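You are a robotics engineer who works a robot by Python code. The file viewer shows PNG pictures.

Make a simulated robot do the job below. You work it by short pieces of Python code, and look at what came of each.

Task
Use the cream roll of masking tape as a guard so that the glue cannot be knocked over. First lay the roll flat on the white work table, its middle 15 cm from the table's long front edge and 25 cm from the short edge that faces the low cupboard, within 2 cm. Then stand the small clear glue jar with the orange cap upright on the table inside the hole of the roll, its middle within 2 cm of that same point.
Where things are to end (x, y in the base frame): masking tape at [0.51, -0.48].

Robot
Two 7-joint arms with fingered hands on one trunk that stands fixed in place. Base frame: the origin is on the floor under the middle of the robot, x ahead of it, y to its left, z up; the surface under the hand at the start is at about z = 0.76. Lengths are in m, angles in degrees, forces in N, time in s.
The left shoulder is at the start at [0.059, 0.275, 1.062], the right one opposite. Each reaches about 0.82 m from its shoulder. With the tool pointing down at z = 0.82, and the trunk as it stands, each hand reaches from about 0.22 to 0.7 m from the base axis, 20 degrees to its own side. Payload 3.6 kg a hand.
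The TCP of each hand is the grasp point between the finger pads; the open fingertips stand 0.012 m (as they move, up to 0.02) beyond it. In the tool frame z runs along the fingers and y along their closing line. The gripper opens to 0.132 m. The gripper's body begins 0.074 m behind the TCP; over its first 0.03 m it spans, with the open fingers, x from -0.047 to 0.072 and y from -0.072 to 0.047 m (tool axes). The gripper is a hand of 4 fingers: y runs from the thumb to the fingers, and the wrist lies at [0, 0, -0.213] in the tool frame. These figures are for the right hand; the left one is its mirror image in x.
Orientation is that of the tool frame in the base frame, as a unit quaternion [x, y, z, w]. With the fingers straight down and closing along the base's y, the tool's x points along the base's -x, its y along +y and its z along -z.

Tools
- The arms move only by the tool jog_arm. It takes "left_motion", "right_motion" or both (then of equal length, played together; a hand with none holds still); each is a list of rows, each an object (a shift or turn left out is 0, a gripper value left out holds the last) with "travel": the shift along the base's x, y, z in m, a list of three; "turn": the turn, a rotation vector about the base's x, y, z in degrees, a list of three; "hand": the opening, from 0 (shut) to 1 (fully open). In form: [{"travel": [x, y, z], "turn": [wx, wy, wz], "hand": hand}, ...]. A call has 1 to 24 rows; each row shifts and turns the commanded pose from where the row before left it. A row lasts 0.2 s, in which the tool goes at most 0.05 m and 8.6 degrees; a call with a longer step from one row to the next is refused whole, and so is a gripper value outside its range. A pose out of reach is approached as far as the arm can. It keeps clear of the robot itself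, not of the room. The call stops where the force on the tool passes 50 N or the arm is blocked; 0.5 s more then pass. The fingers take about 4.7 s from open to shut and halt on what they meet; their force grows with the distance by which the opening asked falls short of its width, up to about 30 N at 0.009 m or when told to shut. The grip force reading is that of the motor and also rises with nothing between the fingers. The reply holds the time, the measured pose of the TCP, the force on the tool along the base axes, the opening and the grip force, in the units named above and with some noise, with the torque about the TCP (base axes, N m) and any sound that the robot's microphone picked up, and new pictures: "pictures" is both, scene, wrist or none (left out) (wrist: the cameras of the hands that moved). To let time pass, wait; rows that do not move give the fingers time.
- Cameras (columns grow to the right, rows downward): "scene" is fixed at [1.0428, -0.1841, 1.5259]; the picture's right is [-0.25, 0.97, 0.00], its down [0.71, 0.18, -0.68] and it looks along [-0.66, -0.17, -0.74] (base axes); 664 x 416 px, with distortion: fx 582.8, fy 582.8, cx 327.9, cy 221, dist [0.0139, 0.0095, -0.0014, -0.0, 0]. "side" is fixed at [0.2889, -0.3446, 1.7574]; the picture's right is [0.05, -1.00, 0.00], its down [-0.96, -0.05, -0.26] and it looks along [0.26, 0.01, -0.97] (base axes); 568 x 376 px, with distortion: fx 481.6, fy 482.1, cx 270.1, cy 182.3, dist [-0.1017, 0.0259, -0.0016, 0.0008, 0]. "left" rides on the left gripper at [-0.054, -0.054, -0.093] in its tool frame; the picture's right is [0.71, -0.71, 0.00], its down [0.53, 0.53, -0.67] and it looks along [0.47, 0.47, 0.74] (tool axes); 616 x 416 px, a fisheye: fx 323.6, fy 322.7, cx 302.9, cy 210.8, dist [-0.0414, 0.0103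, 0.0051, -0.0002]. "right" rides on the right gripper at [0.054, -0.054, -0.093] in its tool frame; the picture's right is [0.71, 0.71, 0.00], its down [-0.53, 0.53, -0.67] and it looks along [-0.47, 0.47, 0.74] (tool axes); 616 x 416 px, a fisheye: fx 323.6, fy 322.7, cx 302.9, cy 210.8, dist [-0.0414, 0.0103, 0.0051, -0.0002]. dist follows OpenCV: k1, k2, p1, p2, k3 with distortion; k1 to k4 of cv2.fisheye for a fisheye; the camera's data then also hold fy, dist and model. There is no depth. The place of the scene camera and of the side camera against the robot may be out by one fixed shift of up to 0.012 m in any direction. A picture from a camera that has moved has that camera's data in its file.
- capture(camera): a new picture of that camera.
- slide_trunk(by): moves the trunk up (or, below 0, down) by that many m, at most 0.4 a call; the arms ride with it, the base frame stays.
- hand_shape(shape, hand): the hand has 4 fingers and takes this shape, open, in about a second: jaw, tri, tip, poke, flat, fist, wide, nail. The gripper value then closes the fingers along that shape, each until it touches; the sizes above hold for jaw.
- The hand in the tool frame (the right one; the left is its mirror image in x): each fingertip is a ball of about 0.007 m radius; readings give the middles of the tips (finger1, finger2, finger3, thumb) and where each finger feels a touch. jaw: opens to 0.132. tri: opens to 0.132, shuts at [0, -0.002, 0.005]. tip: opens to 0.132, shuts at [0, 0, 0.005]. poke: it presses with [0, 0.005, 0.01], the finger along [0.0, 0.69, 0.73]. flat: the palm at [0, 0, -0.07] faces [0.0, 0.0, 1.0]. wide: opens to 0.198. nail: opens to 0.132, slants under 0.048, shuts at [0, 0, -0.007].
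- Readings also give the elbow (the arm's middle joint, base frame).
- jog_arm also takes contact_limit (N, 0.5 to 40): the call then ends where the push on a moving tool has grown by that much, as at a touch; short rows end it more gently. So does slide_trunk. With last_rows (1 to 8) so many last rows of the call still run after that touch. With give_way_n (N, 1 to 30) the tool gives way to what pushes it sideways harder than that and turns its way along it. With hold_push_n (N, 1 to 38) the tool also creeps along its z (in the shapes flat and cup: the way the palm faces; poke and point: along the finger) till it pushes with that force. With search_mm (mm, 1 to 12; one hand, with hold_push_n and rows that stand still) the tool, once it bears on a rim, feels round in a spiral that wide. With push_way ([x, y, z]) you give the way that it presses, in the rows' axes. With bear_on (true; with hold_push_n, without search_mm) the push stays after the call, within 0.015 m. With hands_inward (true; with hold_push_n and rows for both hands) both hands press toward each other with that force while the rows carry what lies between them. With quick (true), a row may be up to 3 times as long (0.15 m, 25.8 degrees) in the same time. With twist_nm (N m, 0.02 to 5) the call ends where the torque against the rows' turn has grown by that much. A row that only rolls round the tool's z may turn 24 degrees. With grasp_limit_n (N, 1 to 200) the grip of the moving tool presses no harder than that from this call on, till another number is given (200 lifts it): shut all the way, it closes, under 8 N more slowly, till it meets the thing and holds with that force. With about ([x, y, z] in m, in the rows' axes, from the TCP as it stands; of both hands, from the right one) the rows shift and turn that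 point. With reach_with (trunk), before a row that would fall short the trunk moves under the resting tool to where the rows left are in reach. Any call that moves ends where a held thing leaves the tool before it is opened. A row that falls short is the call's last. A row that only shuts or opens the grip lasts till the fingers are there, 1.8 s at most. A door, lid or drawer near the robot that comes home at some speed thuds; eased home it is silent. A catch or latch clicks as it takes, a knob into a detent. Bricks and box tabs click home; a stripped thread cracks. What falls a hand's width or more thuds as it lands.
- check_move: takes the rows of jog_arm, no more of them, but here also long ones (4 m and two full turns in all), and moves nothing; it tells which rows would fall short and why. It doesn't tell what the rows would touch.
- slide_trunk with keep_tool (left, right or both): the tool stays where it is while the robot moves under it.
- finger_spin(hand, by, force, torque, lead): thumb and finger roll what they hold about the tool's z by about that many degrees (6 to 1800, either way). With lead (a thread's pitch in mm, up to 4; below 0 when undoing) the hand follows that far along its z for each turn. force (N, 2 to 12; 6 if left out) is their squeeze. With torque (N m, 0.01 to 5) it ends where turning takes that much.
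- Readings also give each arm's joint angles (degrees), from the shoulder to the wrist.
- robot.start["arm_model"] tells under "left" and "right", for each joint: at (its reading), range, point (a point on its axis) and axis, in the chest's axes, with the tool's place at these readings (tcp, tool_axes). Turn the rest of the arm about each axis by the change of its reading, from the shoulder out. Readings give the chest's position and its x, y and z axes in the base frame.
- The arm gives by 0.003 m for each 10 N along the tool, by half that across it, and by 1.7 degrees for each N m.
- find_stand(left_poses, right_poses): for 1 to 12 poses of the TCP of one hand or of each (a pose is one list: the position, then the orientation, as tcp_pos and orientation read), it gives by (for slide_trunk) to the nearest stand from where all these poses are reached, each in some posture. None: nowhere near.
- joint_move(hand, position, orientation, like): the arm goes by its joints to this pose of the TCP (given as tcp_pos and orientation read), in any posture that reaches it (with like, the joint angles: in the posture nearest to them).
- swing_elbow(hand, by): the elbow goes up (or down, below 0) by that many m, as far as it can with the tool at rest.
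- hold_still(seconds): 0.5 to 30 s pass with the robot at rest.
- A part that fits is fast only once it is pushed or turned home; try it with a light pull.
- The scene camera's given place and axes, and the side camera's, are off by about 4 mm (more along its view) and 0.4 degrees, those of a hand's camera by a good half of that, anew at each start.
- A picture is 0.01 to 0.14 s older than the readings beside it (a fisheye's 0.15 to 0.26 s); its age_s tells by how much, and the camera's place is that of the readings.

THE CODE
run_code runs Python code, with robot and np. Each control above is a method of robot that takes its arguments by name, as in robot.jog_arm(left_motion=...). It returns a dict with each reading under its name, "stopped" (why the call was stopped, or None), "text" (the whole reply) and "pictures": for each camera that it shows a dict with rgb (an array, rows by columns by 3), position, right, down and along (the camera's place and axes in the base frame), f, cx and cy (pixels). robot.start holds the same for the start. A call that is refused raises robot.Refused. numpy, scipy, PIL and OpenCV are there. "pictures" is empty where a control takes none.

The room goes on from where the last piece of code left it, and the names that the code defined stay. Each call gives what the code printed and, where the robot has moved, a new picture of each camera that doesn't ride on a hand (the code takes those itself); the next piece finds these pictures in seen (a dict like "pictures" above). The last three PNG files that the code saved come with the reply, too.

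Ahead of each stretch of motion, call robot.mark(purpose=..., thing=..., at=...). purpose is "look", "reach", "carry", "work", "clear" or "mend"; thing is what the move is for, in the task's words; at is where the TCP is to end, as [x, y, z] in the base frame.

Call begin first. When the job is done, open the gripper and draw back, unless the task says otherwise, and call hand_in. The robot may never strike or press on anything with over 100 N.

Request:
begin()

```text
The code runs in /workdir/runs/start0.
time: 0.0
left_tcp_pos: [0.4195, -0.0126, 0.9945]
left_orientation: [0.0, 1.0, -0.001, 0.0]
left_ft_force: [0.9, -0.1, 0.3]
left_wrist_torque: [0.01, 0.0, 0.0]
left_opening: 0.1319
left_gripper_force: 0.0
left_shape: jaw
left_fingertips: [[-0.0728, 0.0002, 0.0055], [-0.0003, 0.0732, 0.0051], [0.0731, -0.0003, 0.0041], [-0.0004, -0.0728, 0.005]]
left_joint angles: [105.4, 24.8, -60.9, 84.7, -78.8, 103.9, -5.3]
left_elbow: [0.3631, 0.2636, 1.1356]
right_tcp_pos: [0.3137, -0.4656, 1.0224]
right_orientation: [-0.002, 1.0, 0.0, 0.0]
right_ft_force: [0.2, -0.2, -0.2]
right_wrist_torque: [-0.03, 0.01, 0.03]
right_opening: 0.1319
right_gripper_force: 0.0
right_shape: jaw
right_fingertips: [[0.0721, -0.0004, 0.0044], [0.0006, 0.0724, 0.0056], [-0.0717, 0.0004, 0.0046], [0.0008, -0.0736, 0.005]]
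right_joint angles: [7.1, 103.2, 27.1, 112.2, -65.4, 110.7, 121.8]
right_elbow: [0.074, -0.5844, 1.1229]
trunk travel left (down, up): [-0.317, 0.359]
chest position: [0.018, -0.0005, 1.0399]
chest axes: [[0.9965, 0.0002, -0.0841], [-0.0002, 1.0, 0.0001], [0.0841, 0.0, 0.9965]]
at 0 s; pictures: scene, side
```

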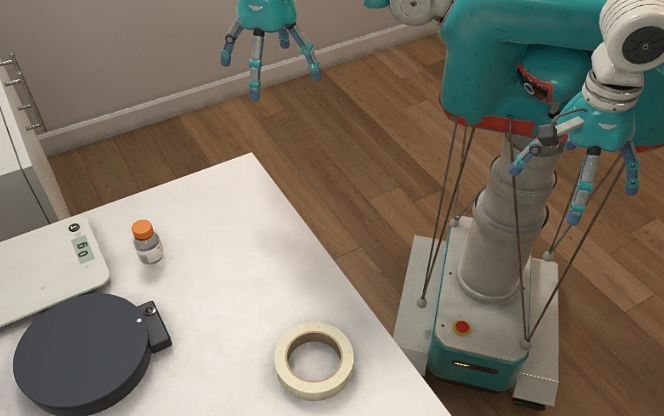

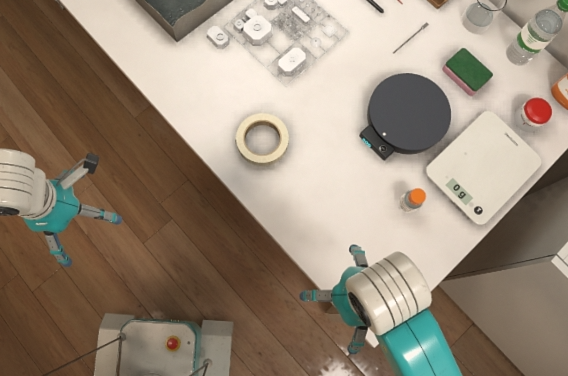

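```python
import cv2, numpy as np
from PIL import Image
print(robot.start.keys())
P=robot.start['pictures']
for k,v in P.items():
    print(k,{a:(b if a!='rgb' else b.shape) for a,b in v.items()})
def up(rgb,name,box=None,s=3):
    im=Image.fromarray(np.asarray(rgb).astype(np.uint8))
    if box: im=im.crop(box)
    im=im.resize((int(im.width*s),int(im.height*s)),Image.BICUBIC); im.save(name)
up(P['scene']['rgb'],'a.png',s=2); up(P['side']['rgb'],'b.png',s=2.5)
r=robot.capture(camera='right'); print(r.keys())
up(r['pictures']['right']['rgb'],'c.png',s=2)
print({a:(b if a!='rgb' else b.shape) for a,b in r['pictures']['right'].items()})
print(robot.start['arm_model'])
```

```text
dict_keys(['stopped', 'text', 'time', 'left_tcp_pos', 'left_orientation', 'left_ft_force', 'left_wrist_torque', 'left_opening', 'left_gripper_force', 'left_shape', 'left_fingertips', 'left_joint angles', 'left_elbow', 'right_tcp_pos', 'right_orientation', 'right_ft_force', 'right_wrist_torque', 'right_opening', 'right_gripper_force', 'right_shape', 'right_fingertips', 'right_joint angles', 'right_elbow', 'trunk travel left (down, up)', 'chest position', 'chest axes', 'pictures', 'arm_model'])
scene {'position': array([ 1.0428, -0.1841,  1.5259]), 'right': array([-0.2468,  0.9691,  0.    ]), 'down': array([ 0.714 ,  0.1818, -0.6761]), 'along': array([-0.6552, -0.1668, -0.7368]), 'f': 582.8, 'cx': 327.9, 'cy': 221.0, 'fy': 582.8, 'dist': array([ 0.0139,  0.0095, -0.0014, -0.    ,  0.    ]), 'model': 'radial', 'age_s': 0.128, 'rgb': (416, 664, 3)}
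right {'position': array([ 0.2598, -0.5191,  1.1168]), 'right': array([-7.075e-01,  7.068e-01,  6.000e-04]), 'down': array([0.5264, 0.5264, 0.6676]), 'along': array([ 0.4715,  0.4726, -0.7445]), 'f': 323.6, 'cx': 302.9, 'cy': 210.8, 'fy': 322.7, 'dist': array([-0.0414,  0.0103,  0.0051, -0.0002]), 'model': 'fisheye', 'age_s': 0.171, 'rgb': (416, 616, 3)}
left {'position': array([ 0.473 , -0.0666,  1.0863]), 'right': array([-7.060e-01, -7.082e-01, -1.000e-04]), 'down': array([-0.5271,  0.5254,  0.6679]), 'along': array([-0.4729,  0.4716, -0.7443]), 'f': 323.6, 'cx': 302.9, 'cy': 210.8, 'fy': 322.7, 'dist': array([-0.0414,  0.0103,  0.0051, -0.0002]), 'model': 'fisheye', 'age_s': 0.226, 'rgb': (416, 616, 3)}
side {'position': array([ 0.2889, -0.3446,  1.7574]), 'right': array([ 0.048 , -0.9988,  0.    ]), 'down': array([-0.9644, -0.0463, -0.2605]), 'along': array([ 0.2602,  0.0125, -0.9655]), 'f': 481.6, 'cx': 270.1, 'cy': 182.3, 'fy': 482.1, 'dist': array([-0.1017,  0.0259, -0.0016,  0.0008,  0.    ]), 'model': 'radial', 'age_s': 0.121, 'rgb': (376, 568, 3)}
dict_keys(['stopped', 'text', 'taken', 'pictures'])
{'position': array([ 0.2598, -0.5191,  1.1168]), 'right': array([-7.075e-01,  7.068e-01,  6.000e-04]), 'down': array([0.5264, 0.5264, 0.6676]), 'along': array([ 0.4715,  0.4726, -0.7445]), 'f': 323.6, 'cx': 302.9, 'cy': 210.8, 'fy': 322.7, 'dist': array([-0.0414,  0.0103,  0.0051, -0.0002]), 'model': 'fisheye', 'age_s': 0.171, 'rgb': (416, 616, 3)}
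{'left': {'at': [105.41, 24.82, -60.93, 84.74, -78.77, 103.88, -5.34], 'range': [[-66.0, 170.0], [-23.0, 147.0], [-147.0, 147.0], [2.0, 144.0], [-164.0, 164.0], [-115.0, 115.0], [-172.0, 172.0]], 'point': [[0.019, 0.2146, 0.0014], [0.0384, 0.2752, 0.0258], [0.1278, 0.2797, 0.053], [0.336, 0.262, 0.1232], [0.3702, 0.177, 0.1538], [0.3839, -0.0123, 0.2021], [0.3886, -0.0123, 0.1473]], 'axis': [[0.0002, -0.9554, -0.2955], [-0.2664, -0.2848, 0.9208], [-0.9553, -0.049, -0.2916], [0.2951, -0.2162, -0.9307], [-0.0702, 0.9665, -0.2468], [0.9921, 0.0934, 0.0837], [-0.0841, 0.0001, 0.9965]], 'slides': [False, False, False, False, False, False, False], 'tcp': [0.4018, -0.0123, -0.01], 'tool_axes': [[-0.9965, -0.0003, -0.0841], [-0.0003, 1.0, -0.0001], [0.0841, -0.0001, -0.9965]]}, 'right': {'at': [7.1, 103.17, 27.13, 112.23, -65.38, 110.74, 121.8], 'range': [[-66.0, 170.0], [-23.0, 147.0], [-147.0, 147.0], [2.0, 144.0], [-164.0, 164.0], [-115.0, 115.0], [-172.0, 172.0]], 'point': [[0.019, -0.2145, 0.0015], [0.0215, -0.2825, 0.0016], [0.0223, -0.3736, 0.023], [0.0483, -0.5823, 0.0888], [0.1278, -0.5616, 0.1397], [0.277, -0.4649, 0.2218], [0.2816, -0.4649, 0.167]], 'axis': [[-0.0002, -0.9553, 0.2956], [-0.9922, -0.0365, -0.1189], [0.0085, -0.9735, 0.2284], [-0.5628, 0.1842, 0.8058], [0.7619, 0.4936, 0.4193], [-0.5259, 0.8494, -0.0444], [0.0838, -0.0002, -0.9965]], 'slides': [False, False, False, False, False, False, False], 'tcp': [0.2949, -0.465, 0.0096], 'tool_axes': [[-0.9965, -0.001, -0.0838], [-0.001, 1.0, -0.0003], [0.0838, -0.0002, -0.9965]]}}
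at 0 s; pictures: a.png, b.png, c.png
```

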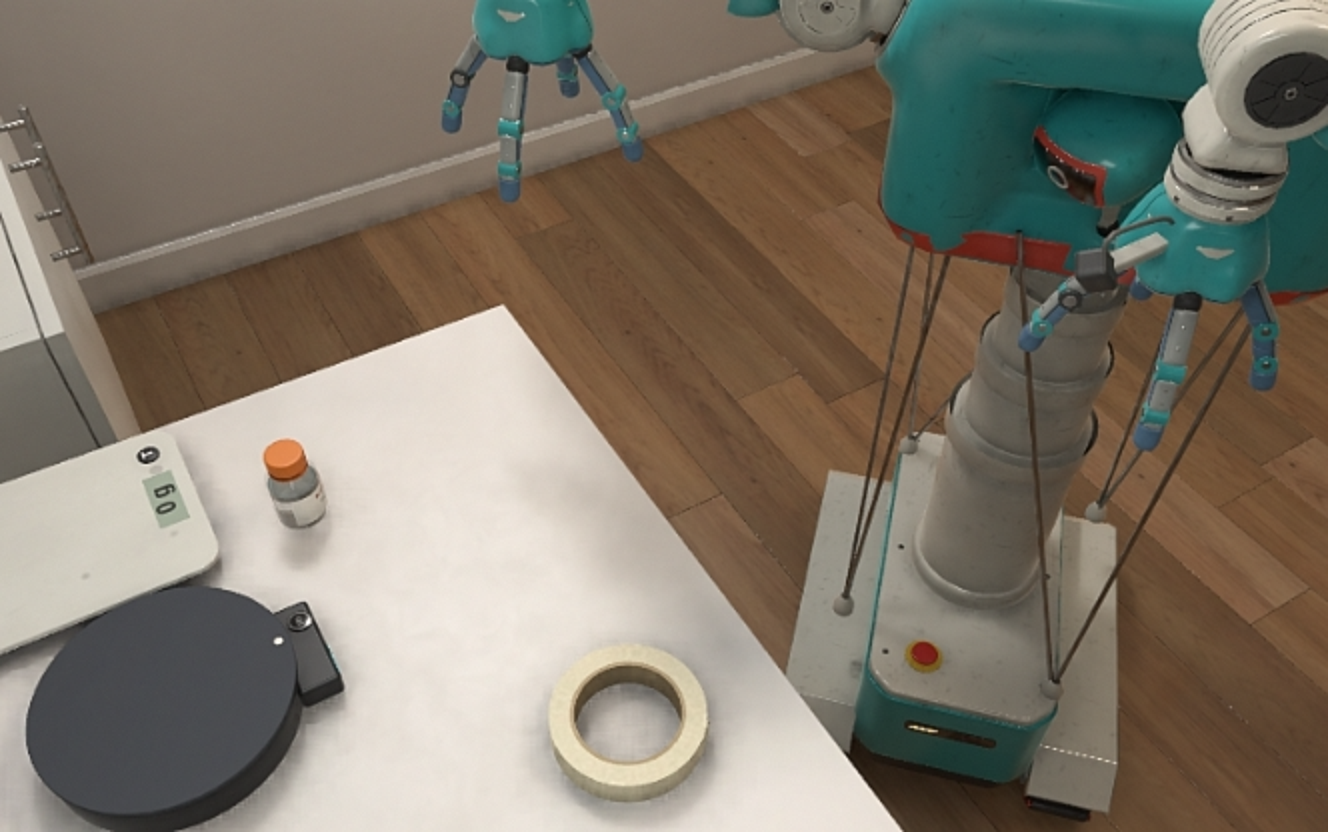

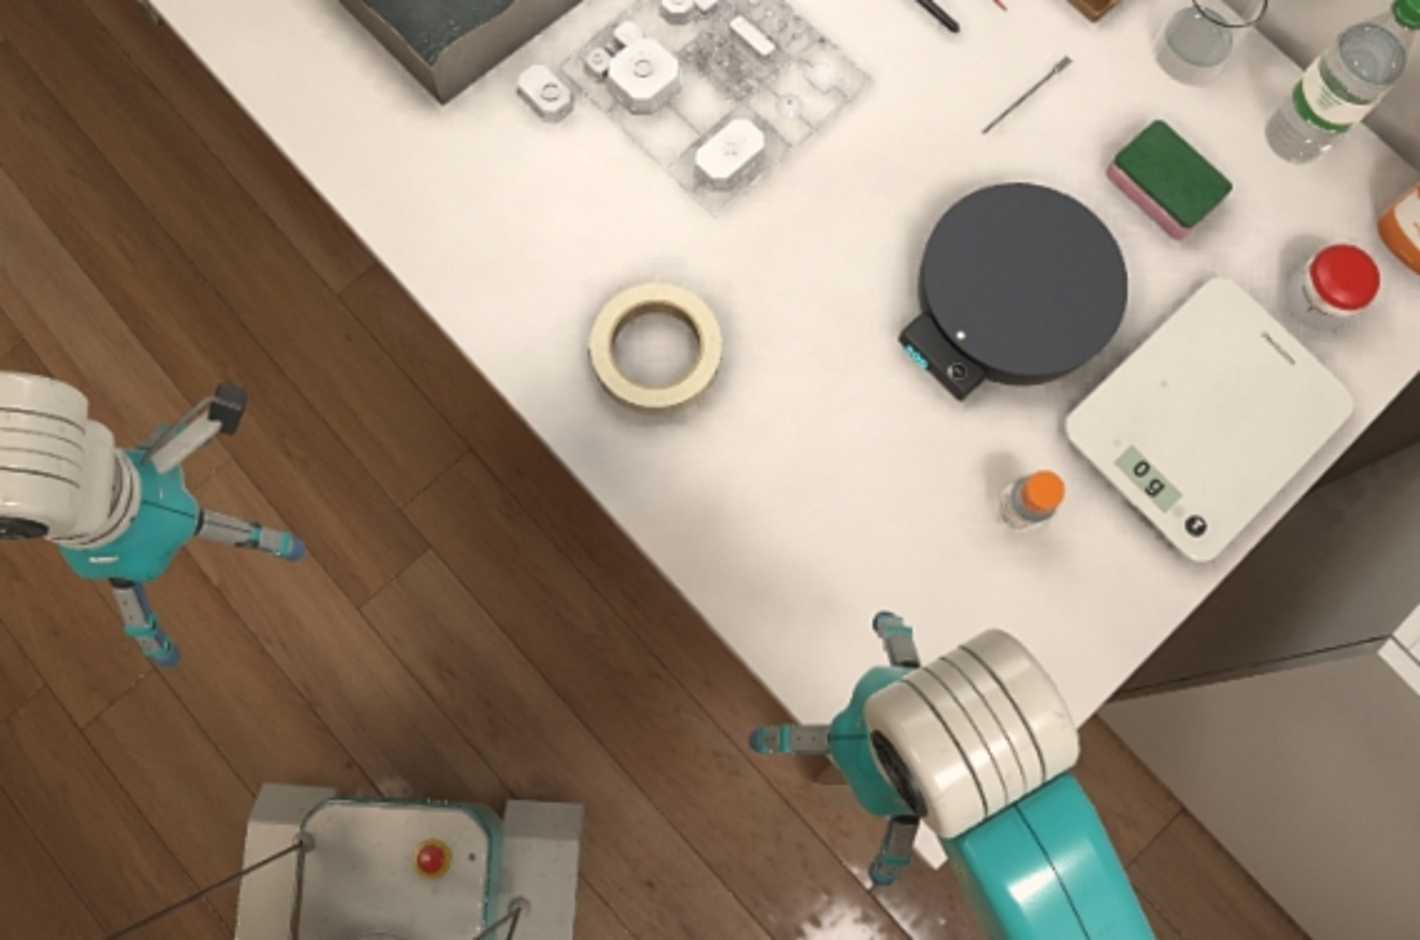

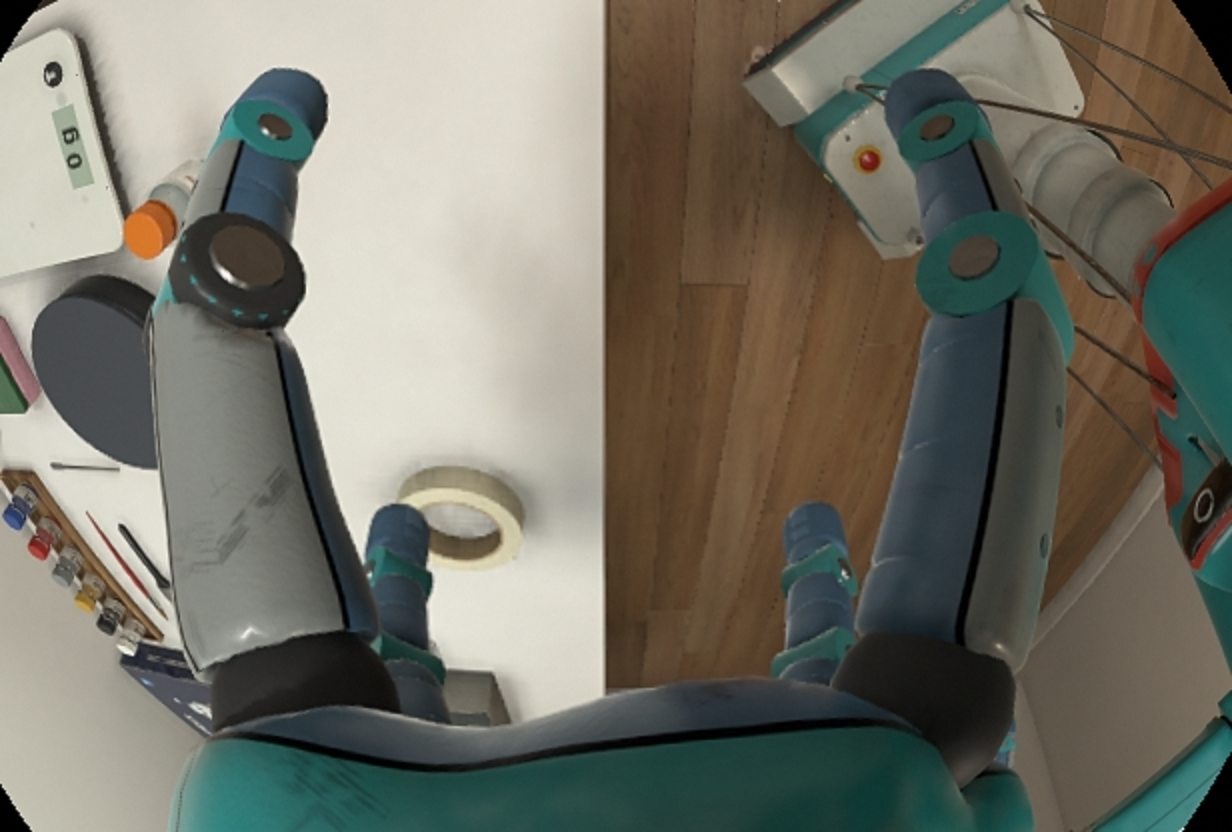

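```python
def KK(c): return np.array([[c['f'],0,c['cx']],[0,c['fy'],c['cy']],[0,0,1.]])
def RR(c): return np.array([c['right'],c['down'],c['along']])
def ray(c,u,v):
    p=np.array([[[u,v]]],float)
    if c['model']=='fisheye': n=cv2.fisheye.undistortPoints(p,KK(c),np.array(c['dist'],float))[0,0]
    else: n=cv2.undistortPoints(p,KK(c),np.array(c['dist'],float))[0,0]
    d=RR(c).T@np.array([n[0],n[1],1]); return d/np.linalg.norm(d)
def hit(c,u,v,z):
    d=ray(c,u,v); o=np.array(c['position']); return o+d*(z-o[2])/d[2]
def proj(c,X):
    X=np.atleast_2d(X).astype(float); Y=(X-c['position'])@RR(c).T
    if c['model']=='fisheye': return cv2.fisheye.projectPoints(Y[None],np.zeros(3),np.zeros(3),KK(c),np.array(c['dist'],float))[0][0]
    return cv2.projectPoints(Y,np.zeros(3),np.zeros(3),KK(c),np.array(c['dist'],float))[0][:,0]
def tri(obs):
    A=np.zeros((3,3));b=np.zeros(3)
    for c,u,v in obs:
        d=ray(c,u,v);M=np.eye(3)-np.outer(d,d);A+=M;b+=M@c['position']
    X=np.linalg.solve(A,b)
    return X,[np.round(proj(c,X)[0]-[u,v],1) for c,u,v in obs]
sc,sd,rc=P['scene'],P['side'],P['right']
def crop(rgb,box,s):
    im=Image.fromarray(np.asarray(rgb).astype(np.uint8)).crop(box); return im.resize((im.width*s,im.height*s),Image.BICUBIC)
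def mont(ims,name):
    W=sum(i.width for i in ims);H=max(i.height for i in ims);M=Image.new('RGB',(W,H));x=0
    for i in ims: M.paste(i,(x,0));x+=i.width
    M.save(name)
mont([crop(sc['rgb'],(265,310,365,410),7),crop(sd['rgb'],(225,100,300,175),9)],'a.png')
mont([crop(sc['rgb'],(115,205,185,275),10),crop(sd['rgb'],(390,175,440,225),14)],'b.png')
up(P['left']['rgb'],'c.png',s=2)
```

```text
at 0 s; pictures: a.png, b.png, c.png
```

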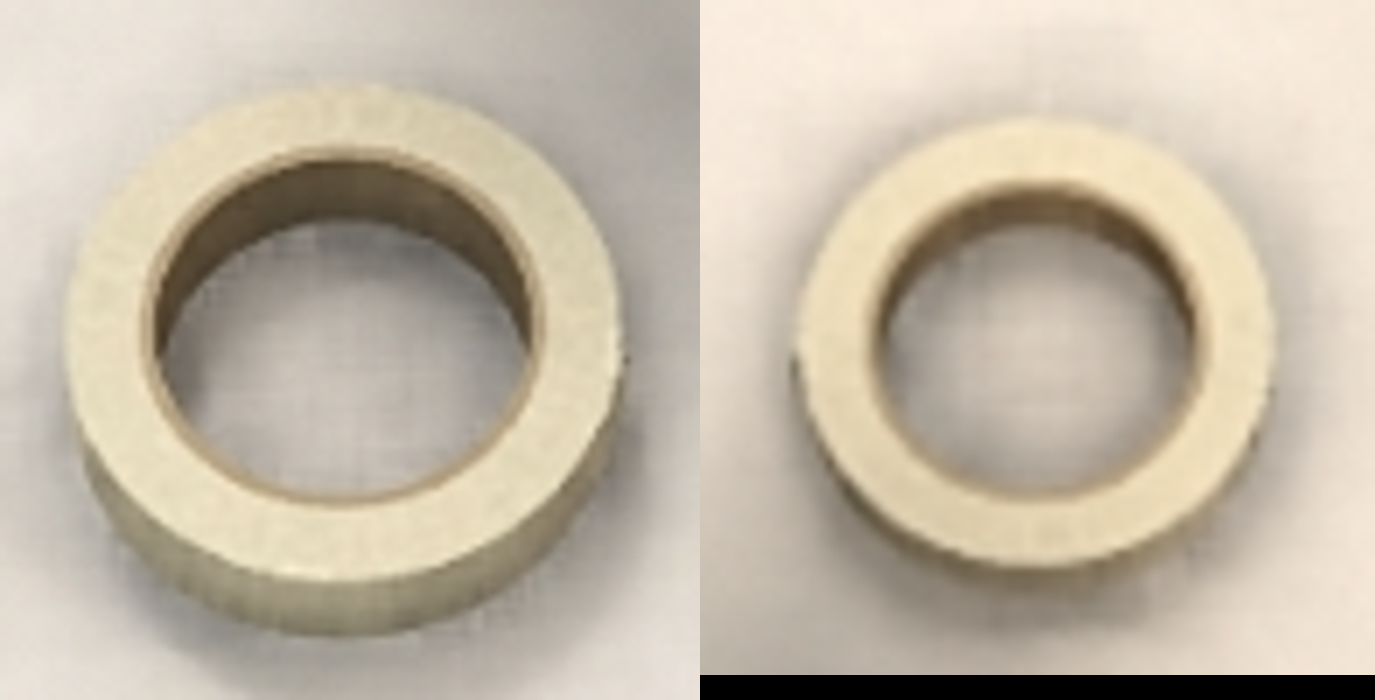

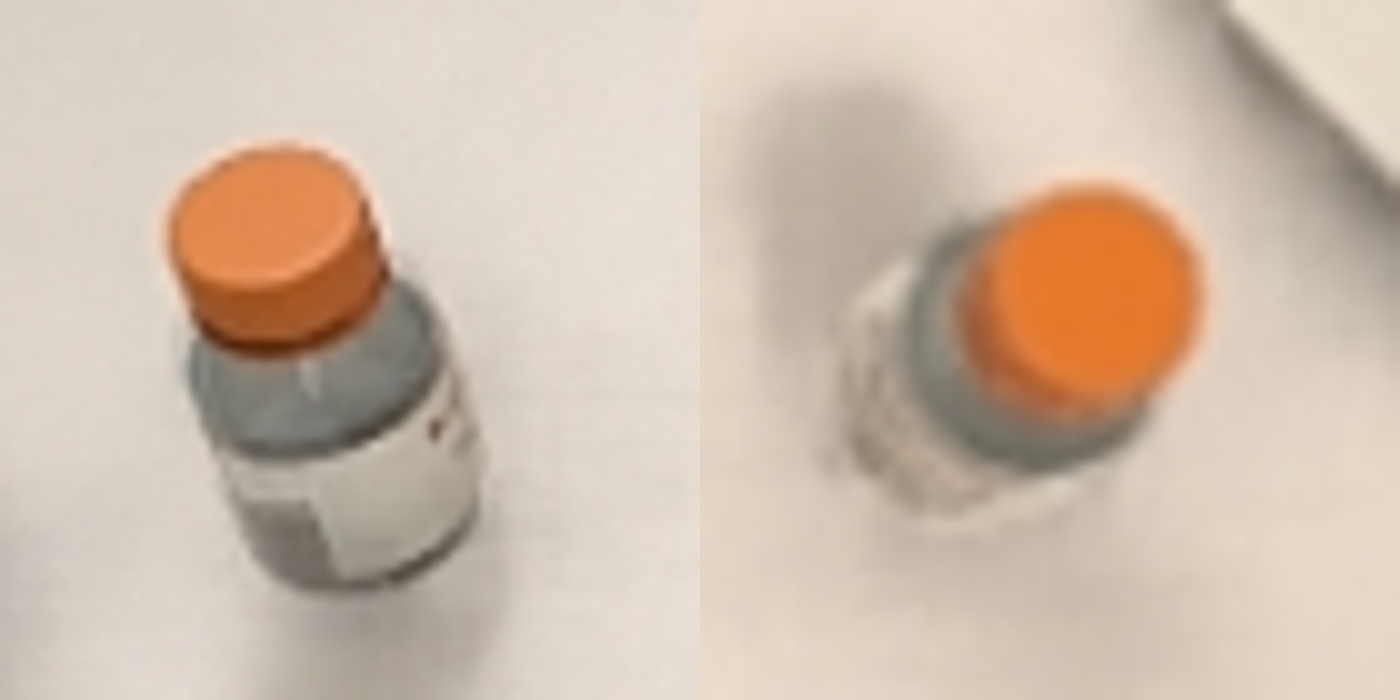

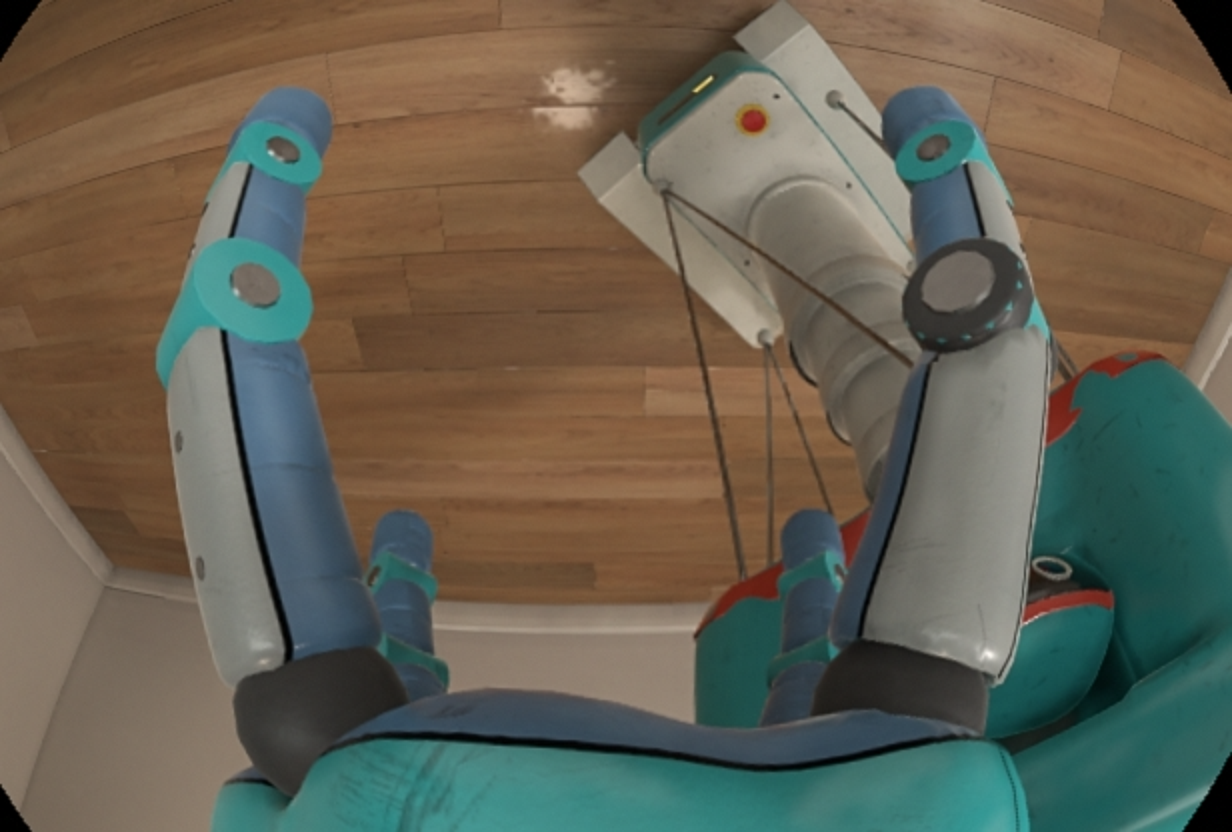

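```python
def px(box,s,x,y,x0=0): return (box[0]+(x-x0+.5)/s-.5, box[1]+(y+.5)/s-.5)
t1=px((265,310),7,343,329); t2=px((225,100),9,1039,342,700)
print('tape',tri([(sc,*t1),(sd,*t2)]))
c1=px((115,205),10,266,216); c2=px((390,175),14,1098,292,700); c3=(145/2-.25,234/2-.25)
print('cap',tri([(sc,*c1),(sd,*c2)]),tri([(sc,*c1),(sd,*c2),(rc,*c3)]))
for z in (0.775,0.785):
  for c,box,s,x0,pts in [(sc,(265,310),7,0,[(66,335),(622,335),(343,84),(343,580),(155,330),(531,330)]),(sd,(225,100),9,700,[(800,342),(1276,342),(1039,116),(1039,567),(882,342),(1197,342)])]:
    H=[hit(c,*px(box,s,x,y,x0),z) for x,y in pts]
    print(z,np.linalg.norm(H[0]-H[1]),np.linalg.norm(H[2]-H[3]),np.linalg.norm(H[4]-H[5]),(H[0]+H[1])/2,(H[2]+H[3])/2)
# features
print('scale btn',tri([(sc,147.5/2-.25,455/2-.25),(sd,1196/2.5-.3,525/2.5-.3),(rc,53/2-.25,74/2-.25)]))
print('dot',tri([(sc,278/2-.25,641/2-.25),(sd,961/2.5-.3,335/2.5-.3)]))
print('estop',tri([(sc,924/2-.25,653/2-.25),(sd,431/2.5-.3,858/2.5-.3),(rc,869/2-.25,160/2-.25),(P['left'],752/2-.25,121/2-.25)]))
for z in (0.75,0.76,0.77):
    print(z,'corner',hit(sc,251.5,152.3,z),'edge',hit(sc,451,415.5,z),'short',hit(sc,82,212,z))
    print('  side edge',hit(sd,150/2.5,0,z),hit(sd,800/2.5,722/2.5,z),'short',hit(sd,1090/2.5,715/2.5,z),hit(sd,1418/2.5,372/2.5,z))
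    print('  right edge',hit(rc,302,10,z),hit(rc,302,330,z))
```

```text
tape (array([ 0.64646557, -0.30827196,  0.79140539]), [array([-1.6, -0.1]), array([-1.1,  0.2])])
cap (array([ 0.52098009, -0.62187735,  0.84555849]), [array([-1.5, -0.3]), array([-1.1,  0.4])]) (array([ 0.51919123, -0.62421125,  0.84095044]), [array([-1.6,  0.6]), array([-0.6,  1.8]), array([-0.5,  2.1])])
0.775 0.11431046163325186 0.1142709765050494 0.07737805181974053 [ 0.63842206 -0.3081044   0.775     ] [ 0.63526323 -0.30918094  0.775     ]
0.775 0.11472856113989588 0.115525842746791 0.07590955994435657 [ 0.65311035 -0.30973235  0.775     ] [ 0.65412594 -0.30993709  0.775     ]
0.785 0.11278814892006434 0.1127491896292329 0.07634758102709507 [ 0.6438073  -0.30645299  0.785     ] [ 0.64069054 -0.30751519  0.785     ]
0.785 0.11356072155174547 0.11434988750710479 0.07513686491234964 [ 0.649403   -0.31008727  0.785     ] [ 0.65040825 -0.31028993  0.785     ]
scale btn (array([ 0.50834704, -0.76767037,  0.78776088]), [array([-1.3,  0.3]), array([-0.7,  1.4]), array([-0.6,  1.4])])
dot (array([ 0.66108485, -0.56527455,  0.80867921]), [array([-1.6, -0.2]), array([-1. ,  0.4])])
estop (array([ 0.17662111, -0.05241345,  0.24012183]), [array([-0.5,  2. ]), array([0.3, 0.6]), array([0.4, 1.3]), array([1.7, 0.8])])
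0.75 corner [ 0.20816489 -0.55617363  0.75      ] edge [ 0.66450018 -0.10490158  0.75      ] short [ 0.44244168 -0.80060968  0.75      ]
  side edge [1.00592755 0.21652816 0.75      ] [ 0.33875843 -0.44492814  0.75      ] short [ 0.35369246 -0.68687277  0.75      ] [ 0.67169237 -1.00775585  0.75      ]
  right edge [ 0.28623578 -0.49371247  0.75      ] [ 0.77359077 -0.00761676  0.75      ]
0.76 corner [ 0.21892188 -0.55137824  0.76      ] edge [ 0.66937581 -0.10592231  0.76      ] short [ 0.45017925 -0.79266394  0.76      ]
  side edge [0.99880995 0.21095809 0.76      ] [ 0.33826351 -0.44393223  0.76      ] short [ 0.35304929 -0.68347518  0.76      ] [ 0.66789257 -1.00117301  0.76      ]
  right edge [ 0.28551507 -0.49440461  0.76      ] [ 0.75958338 -0.02156123  0.76      ]
0.77 corner [ 0.22967888 -0.54658286  0.77      ] edge [ 0.67425144 -0.10694304  0.77      ] short [ 0.45791682 -0.7847182   0.77      ]
  side edge [0.99169234 0.20538803 0.77      ] [ 0.33776859 -0.44293631  0.77      ] short [ 0.35240613 -0.6800776   0.77      ] [ 0.66409276 -0.99459016  0.77      ]
  right edge [ 0.28479436 -0.49509674  0.77      ] [ 0.745576  -0.0355057  0.77     ]
at 0 s; pictures: none, as the robot has not moved
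```

```python
from scipy.spatial.transform import Rotation as Rot
from PIL import ImageDraw
def tips(r,h):
    return np.array(r[h+'_tcp_pos'])+Rot.from_quat(r[h+'_orientation']).apply(np.array(r[h+'_fingertips']))
S=robot.start
TR,TL=tips(S,'right'),tips(S,'left')
def over(c,box,s,pts=(),curves=()):
    im=crop(c['rgb'],box,s);d=ImageDraw.Draw(im)
    f=lambda p:((p[0]-box[0]+.5)*s-.5,(p[1]-box[1]+.5)*s-.5)
    if len(pts):
        for p in proj(c,np.array(pts)):
            x,y=f(p);d.ellipse([x-3,y-3,x+3,y+3],fill='red')
    for cu in curves:
        d.line([f(p) for p in proj(c,cu)],fill='red',width=1)
    return im
mont([over(sc,(210,20,330,110),6,TR),over(sc,(500,145,650,235),5,TL)],'a.png')
mont([over(sd,(290,235,380,365),6,TR),over(sd,(45,195,135,280),7,TL)],'b.png')
print(proj(sc,TR),proj(sc,TL),proj(sd,TR),proj(sd,TL))
over(rc,(0,0,616,416),2,TR).save('c.png')
```

```text
[[281.15135429  48.10567434]
 [313.12795142  79.65620376]
 [252.61744038  99.75389838]
 [222.81208317  66.10000352]] [[570.63218618 221.78631728]
 [627.89674083 191.99495507]
 [568.07721035 146.85935044]
 [512.95891532 173.23486699]] [[350.93394031 347.50888367]
 [303.10475155 296.60570584]
 [351.17935796 250.64559429]
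 [399.44836628 300.25060685]] [[ 79.24613042 175.42613614]
 [ 30.88660565 215.22723925]
 [ 66.47806099 262.19775108]
 [115.74469426 219.945165  ]]
at 0 s; pictures: a.png, b.png, c.png
```

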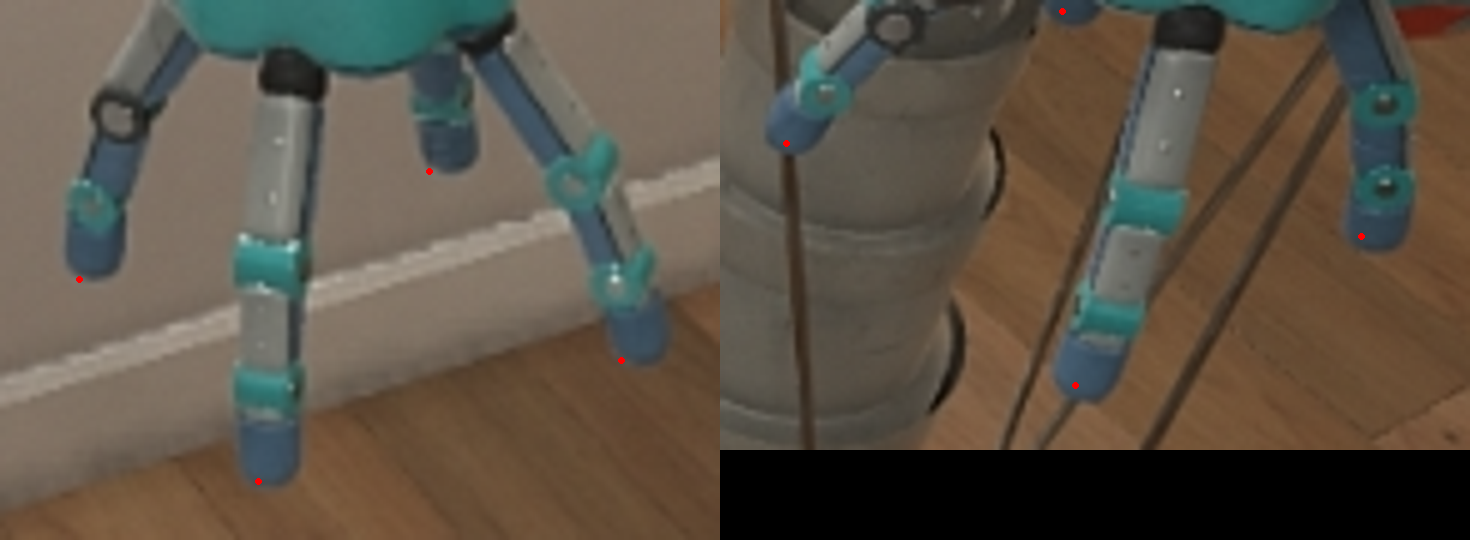

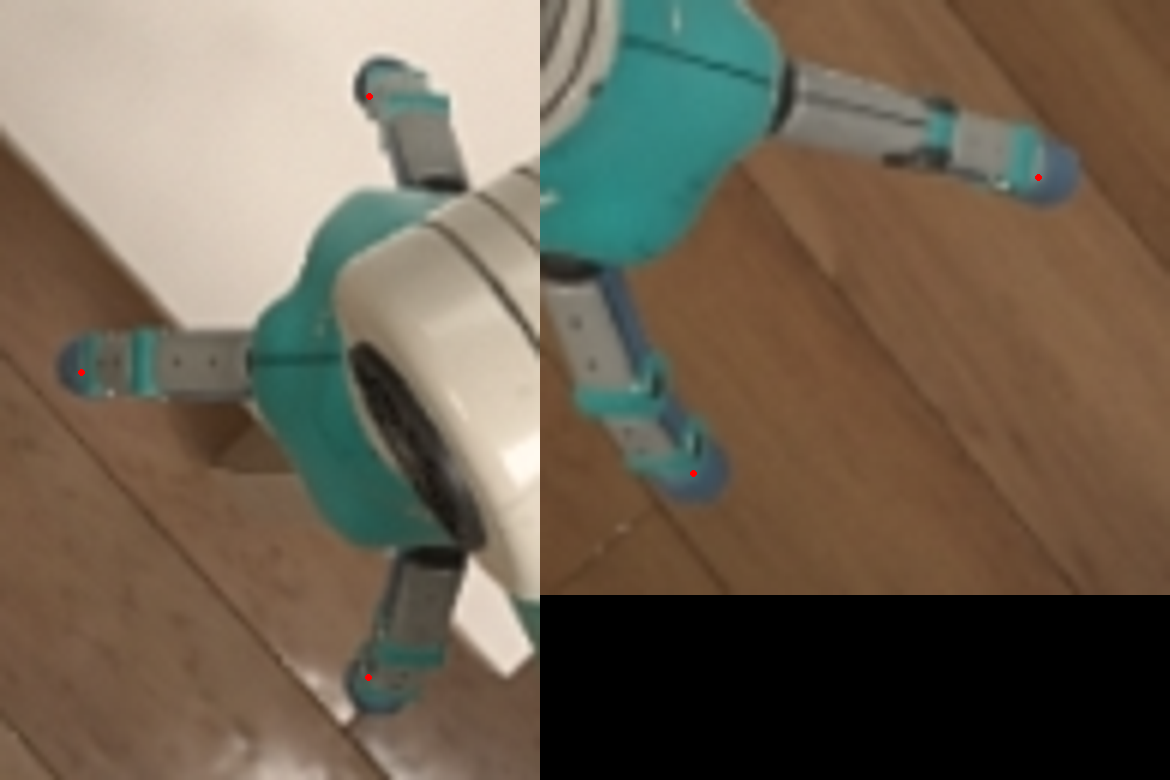

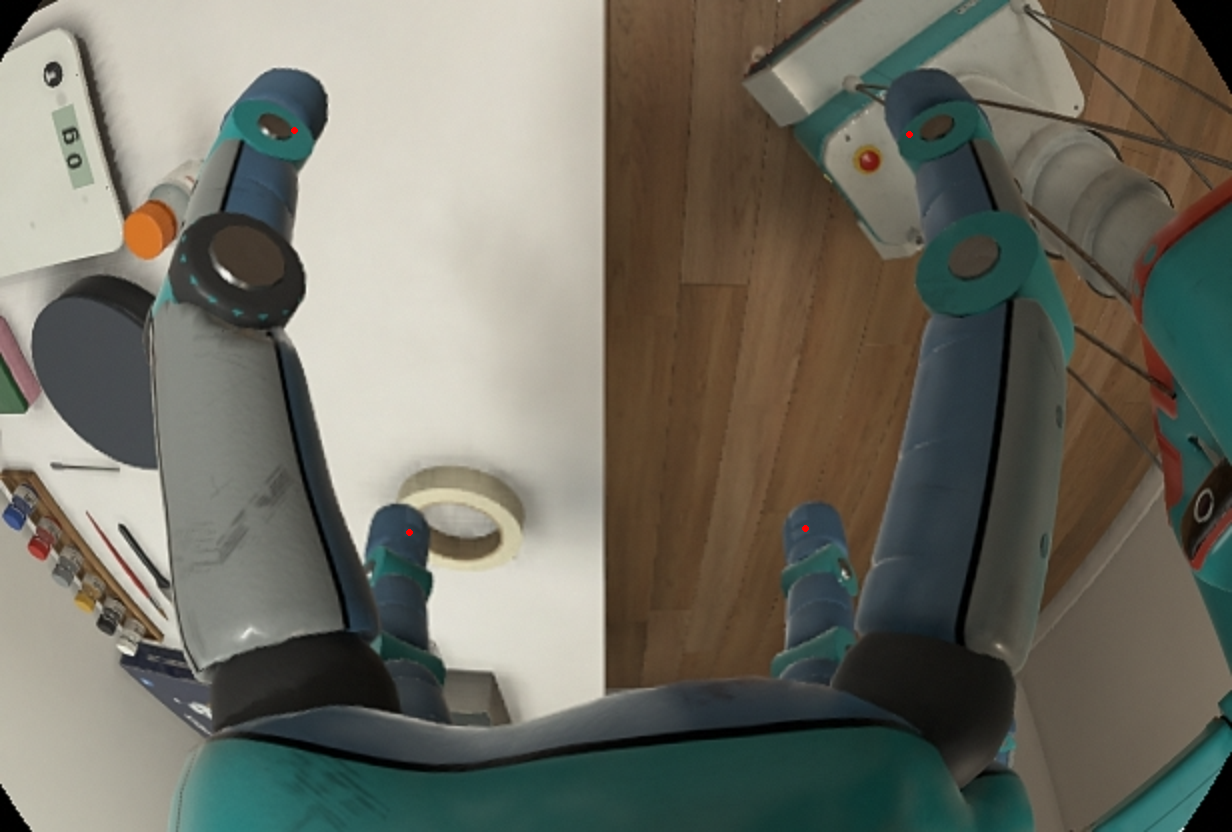

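```python
def fix(c,name):
    c=dict(c); o={'scene':(2.3,-3.3),'side':(1.2,-0.6)}[name]; c['cx']+=o[0]; c['cy']+=o[1]; return c
sc2,sd2=fix(sc,'scene'),fix(sd,'side')
print('tape',tri([(sc2,*t1),(sd2,*t2)]))
print('cap',tri([(sc2,*c1),(sd2,*c2)]),tri([(sc2,*c1),(sd2,*c2),(rc,*c3)]))
z=0.76
co=hit(sc2,251.5,152.3,z); e=hit(sc2,451,415.5,z)-co; e/=np.linalg.norm(e); n=np.array([e[1],-e[0],0])
print(co,e,co+.25*e+.15*n)
def circ(c,r,z): 
    a=np.linspace(0,2*np.pi,73); return np.c_[c[0]+r*np.cos(a),c[1]+r*np.sin(a),np.full(73,z)]
J=tri([(sc2,*c1),(sd2,*c2),(rc,*c3)])[0]
cu=[circ(J,.0165,J[2]),circ(J,.0165,J[2]-.016),circ(J,.021,.762),circ(J,.021,.803)]
mont([over(sc2,(115,205,185,275),8,(),cu),over(sd2,(390,175,440,225),11,(),cu),over(rc,(50,70,120,140),8,(),cu)],'a.png')
cur=np.array(S['right_tcp_pos'])
W=[(0.648,-0.309,0.85),(0.648,-0.309,0.777),(0.648,-0.309,0.81),(0.508,-0.483,0.81),(0.508,-0.483,0.777),(0.508,-0.483,0.87),(0.521,-0.622,0.87),(0.521,-0.622,0.80)]
rows=[];p=cur
for w in W: rows.append({'travel':list(np.array(w)-p)}); p=np.array(w)
print(robot.check_move(right_motion=rows)['text'])
```

```text
tape (array([ 0.64813493, -0.30833783,  0.78469956]), [array([0.4, 0. ]), array([ 0.2, -0. ])])
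cap (array([ 0.52250102, -0.62419902,  0.8380825 ]), [array([0.2, 0. ]), array([ 0.1, -0. ])]) (array([ 0.52170839, -0.62557469,  0.83614822]), [array([-0.1,  0.3]), array([0.5, 0.6]), array([0.3, 1.1])])
[ 0.22949469 -0.55249333  0.76      ] [0.70812573 0.70608636 0.        ] [ 0.51243908 -0.4821906   0.76      ]
right hand would fall short: row 1, 2, 3, 4, 5, 6, 7, 8 (row 1: joint 1, 2 at its end (1 is at the shoulder); short by 0.171 m and 0.0 degrees; another posture of the arm reaches the last pose; with reach_with the robot looks for a place from which the rows are in reach)
right fingertips at the last pose, as now bent (base frame): [[0.448, -0.621, 0.797], [0.52, -0.549, 0.797], [0.592, -0.621, 0.797], [0.52, -0.694, 0.797]]
at 0 s; pictures: scene, side, a.png
```

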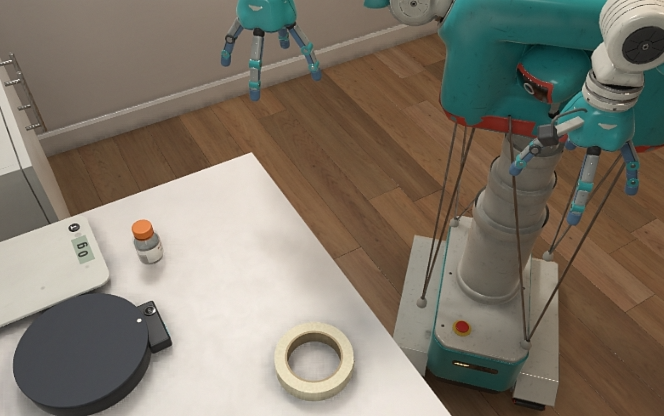

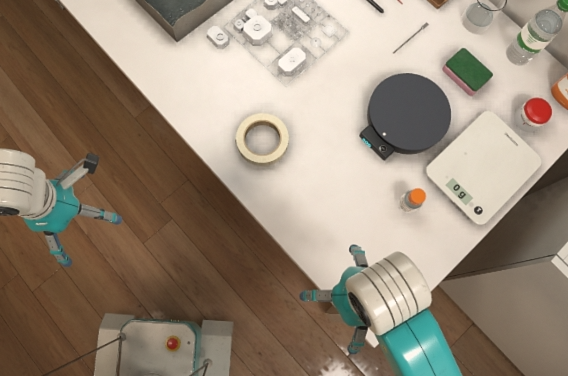

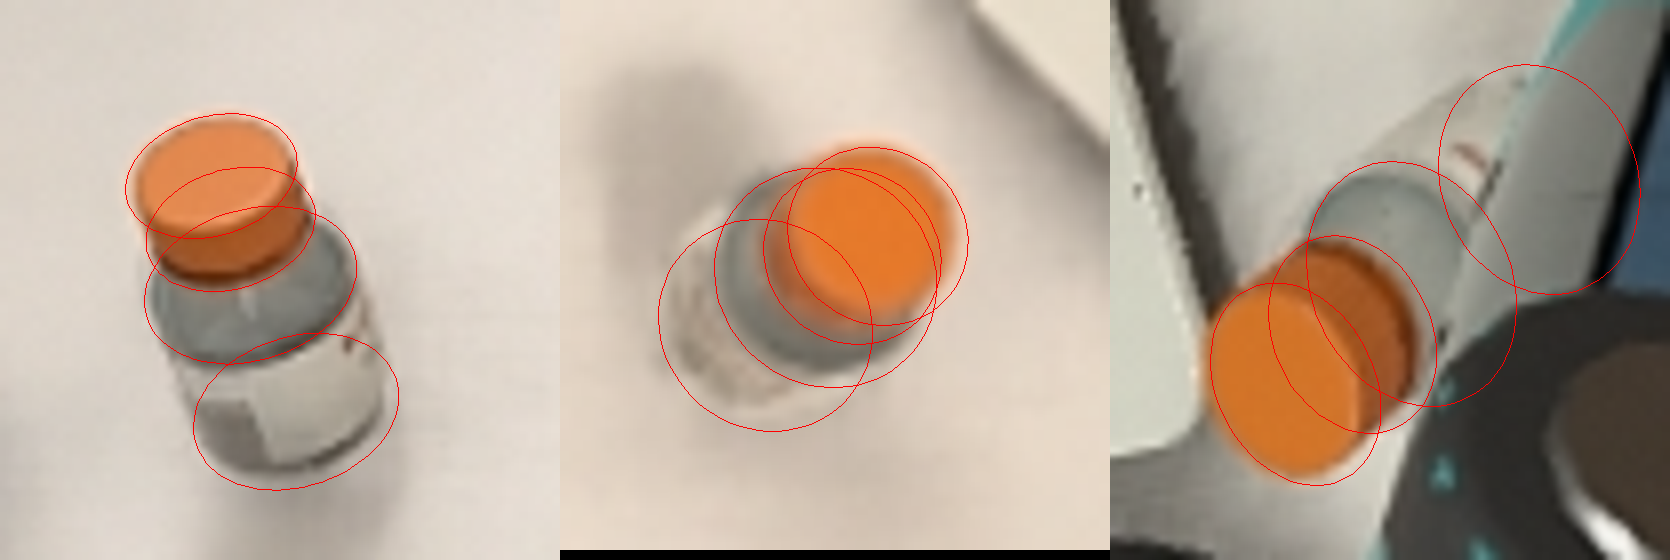

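```python
from scipy.optimize import least_squares
AM=S['arm_model']['right']; CP=np.array(S['chest position']); CA=np.array(S['chest axes'])
def fk(q,full=False):
    R=np.eye(3);t=np.zeros(3);pts=[]
    for i in range(7):
        p=np.array(AM['point'][i]);a=np.array(AM['axis'][i]);a=a/np.linalg.norm(a)
        pts.append(R@p+t)
        Ri=Rot.from_rotvec(a*np.radians(q[i]-AM['at'][i])).as_matrix()
        t=t+R@(p-Ri@p);R=R@Ri
    pos=CP+CA.T@(R@np.array(AM['tcp'])+t); Rt=CA.T@R@np.array(AM['tool_axes']).T
    if full: return pos,Rt,[CP+CA.T@p for p in pts]
    return pos,Rt
q0=np.array(AM['at']); print(fk(q0,True))
lo,hi=np.array(AM['range']).T
Rd=Rot.from_quat([0,1,0,0])
def ik(pos,R,qi,w=1e-4):
    def f(q):
        p,Rt=fk(q); return np.r_[(p-pos)*10,Rot.from_matrix(Rt@R.as_matrix().T).as_rotvec()*3,(q-qi)*w]
    s=least_squares(f,np.clip(qi,lo+1,hi-1),bounds=(lo,hi)); return s.x,np.linalg.norm(s.fun[:6])
np.set_printoptions(precision=3,suppress=True,linewidth=160)
rng=np.random.default_rng(0)
for w in [W[0],W[1],W[4],W[6],W[7]]:
    print(w)
    for qi in [q0,np.array([60,40,-20,60,-60,100,120.]),np.array([85,30,-50,60,-70,90,120.]),np.array([100,20,-80,60,-40,90,120.])]:
        q,e=ik(np.array(w),Rd,qi); print('  ',q.round(0),round(e,4),fk(q,True)[2][3])
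```

```text
(array([ 0.31276821, -0.46544102,  1.02461881]), array([[-1.00005963e+00, -1.22173000e-03, -2.98910000e-04],
       [-1.19930000e-03,  9.99999800e-01, -1.83240000e-04],
       [ 2.98850000e-04, -1.14850000e-04, -1.00005985e+00]]), [array([ 0.03710255, -0.2149962 ,  1.0397754 ]), array([ 0.03961581, -0.2829957 ,  1.039658  ]), array([ 0.04223097, -0.37409554,  1.06090671]), array([ 0.07371549, -0.58279034,  1.12426894]), array([ 0.15721379, -0.56207444,  1.16830691]), array([ 0.31277686, -0.4653446 ,  1.23758151]), array([ 0.31275208, -0.46534368,  1.18258645])])
(0.648, -0.309, 0.85)
   [  81.   32.  -36.   34. -123.  101.  102.] 0.0002 [ 0.363 -0.344  1.024]
   [  85.   36.  -56.   35. -104.   95.  104.] 0.0001 [ 0.363 -0.353  1.043]
   [ 88.  37. -69.  35. -92.  91. 105.] 0.0 [ 0.362 -0.355  1.057]
   [  97.   38. -100.   35.  -65.   82.  103.] 0.0 [ 0.362 -0.349  1.089]
(0.648, -0.309, 0.777)
   [  76.   29.  -37.   31. -125.   93.  100.] 0.0002 [ 0.36  -0.336  0.991]
   [  80.   32.  -57.   31. -105.   88.  103.] 0.0001 [ 0.361 -0.344  1.008]
   [ 83.  34. -70.  31. -93.  84. 103.] 0.0 [ 0.362 -0.346  1.02 ]
   [  90.   34. -101.   31.  -65.   76.  102.] 0.0 [ 0.366 -0.34   1.046]
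(0.508, -0.483, 0.777)
   [  44.   61.  -23.   78. -113.  101.  104.] 0.0 [ 0.225 -0.524  0.946]
   [  49.   68.  -37.   79. -103.   93.  106.] 0.0 [ 0.224 -0.536  0.982]
   [ 61.  75. -61.  79. -91.  82. 108.] 0.0 [ 0.228 -0.541  1.032]
   [ 84.  77. -98.  80. -75.  67. 106.] 0.0 [ 0.242 -0.528  1.095]
(0.521, -0.622, 0.87)
   [  62.   66.  -25.   44. -116.  104.   74.] 0.0001 [ 0.257 -0.519  1.025]
   [  67.   71.  -44.   44. -101.   98.   76.] 0.0 [ 0.25  -0.526  1.048]
   [ 73.  74. -62.  44. -89.  93.  77.] 0.0 [ 0.248 -0.527  1.068]
   [ 88.  76. -97.  45. -67.  83.  75.] 0.0 [ 0.251 -0.52   1.106]
(0.521, -0.622, 0.8)
   [  55.   63.  -25.   43. -116.   97.   74.] 0.0001 [ 0.252 -0.517  0.992]
   [  60.   68.  -44.   44. -100.   91.   76.] 0.0 [ 0.248 -0.525  1.015]
   [ 66.  71. -62.  44. -88.  85.  77.] 0.0 [ 0.249 -0.527  1.036]
   [ 80.  73. -97.  44. -65.  75.  74.] 0.0 [ 0.257 -0.52   1.074]
at 0 s; pictures: none, as the robot has not moved
```

```python
tgt=np.array([0.648,-0.309,0.85])
for qi in [np.array([81,32,-36,34,-123,101,102.]),np.array([85,36,-56,35,-104,95,104.])]:
    q1,_=ik(tgt,Rd,qi);print(q1)
    for s in np.linspace(0,1,11):
        p,Rt,pts=fk(q0+(q1-q0)*s,True); print(round(s,1),p,Rt[:,2],pts[3])
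print(robot.find_stand(right_poses=[list(w)+[0,1,0,0] for w in W]))
```

```text
[  81.159   31.747  -36.064   34.376 -123.06   100.847  101.911]
0.0 [ 0.313 -0.465  1.025] [-0. -0. -1.] [ 0.074 -0.583  1.124]
0.1 [ 0.349 -0.493  1.014] [ 0.089  0.111 -0.99 ] [ 0.085 -0.59   1.088]
0.2 [ 0.385 -0.514  0.994] [ 0.151  0.202 -0.968] [ 0.106 -0.59   1.053]
0.3 [ 0.424 -0.524  0.967] [ 0.183  0.274 -0.944] [ 0.135 -0.583  1.023]
0.4 [ 0.465 -0.52   0.936] [ 0.187  0.325 -0.927] [ 0.17  -0.568  0.999]
0.5 [ 0.506 -0.503  0.904] [ 0.165  0.354 -0.92 ] [ 0.208 -0.546  0.983]
0.6 [ 0.544 -0.472  0.876] [ 0.125  0.356 -0.926] [ 0.247 -0.517  0.975]
0.7 [ 0.579 -0.433  0.855] [ 0.076  0.324 -0.943] [ 0.285 -0.481  0.976]
0.8 [ 0.607 -0.39   0.843] [ 0.03   0.254 -0.967] [ 0.318 -0.439  0.986]
0.9 [ 0.63  -0.347  0.841] [ 0.001  0.145 -0.99 ] [ 0.345 -0.393  1.002]
1.0 [ 0.648 -0.309  0.85 ] [-0. -0. -1.] [ 0.363 -0.344  1.024]
[  85.127   35.704  -56.081   34.626 -104.018   95.248  104.413]
0.0 [ 0.313 -0.465  1.025] [-0. -0. -1.] [ 0.074 -0.583  1.124]
0.1 [ 0.346 -0.487  1.008] [ 0.058  0.134 -0.989] [ 0.086 -0.589  1.089]
0.2 [ 0.382 -0.501  0.984] [ 0.095  0.246 -0.965] [ 0.107 -0.589  1.056]
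0.3 [ 0.421 -0.504  0.953] [ 0.109  0.332 -0.937] [ 0.136 -0.582  1.028]
0.4 [ 0.46  -0.494  0.92 ] [ 0.1    0.391 -0.915] [ 0.171 -0.568  1.006]
0.5 [ 0.5   -0.471  0.889] [ 0.071  0.419 -0.905] [ 0.21  -0.547  0.992]
0.6 [ 0.536 -0.439  0.862] [ 0.031  0.412 -0.911] [ 0.249 -0.519  0.986]
0.7 [ 0.569 -0.403  0.842] [-0.008  0.367 -0.93 ] [ 0.286 -0.484  0.99 ]
0.8 [ 0.598 -0.367  0.832] [-0.035  0.281 -0.959] [ 0.319 -0.444  1.001]
0.9 [ 0.624 -0.335  0.834] [-0.036  0.157 -0.987] [ 0.345 -0.4    1.02 ]
1.0 [ 0.648 -0.309  0.85 ] [-0. -0. -1.] [ 0.363 -0.353  1.044]
{'stopped': None, 'text': 'by: None', 'by': None, 'pictures': {}}
at 0 s; pictures: scene, side
```

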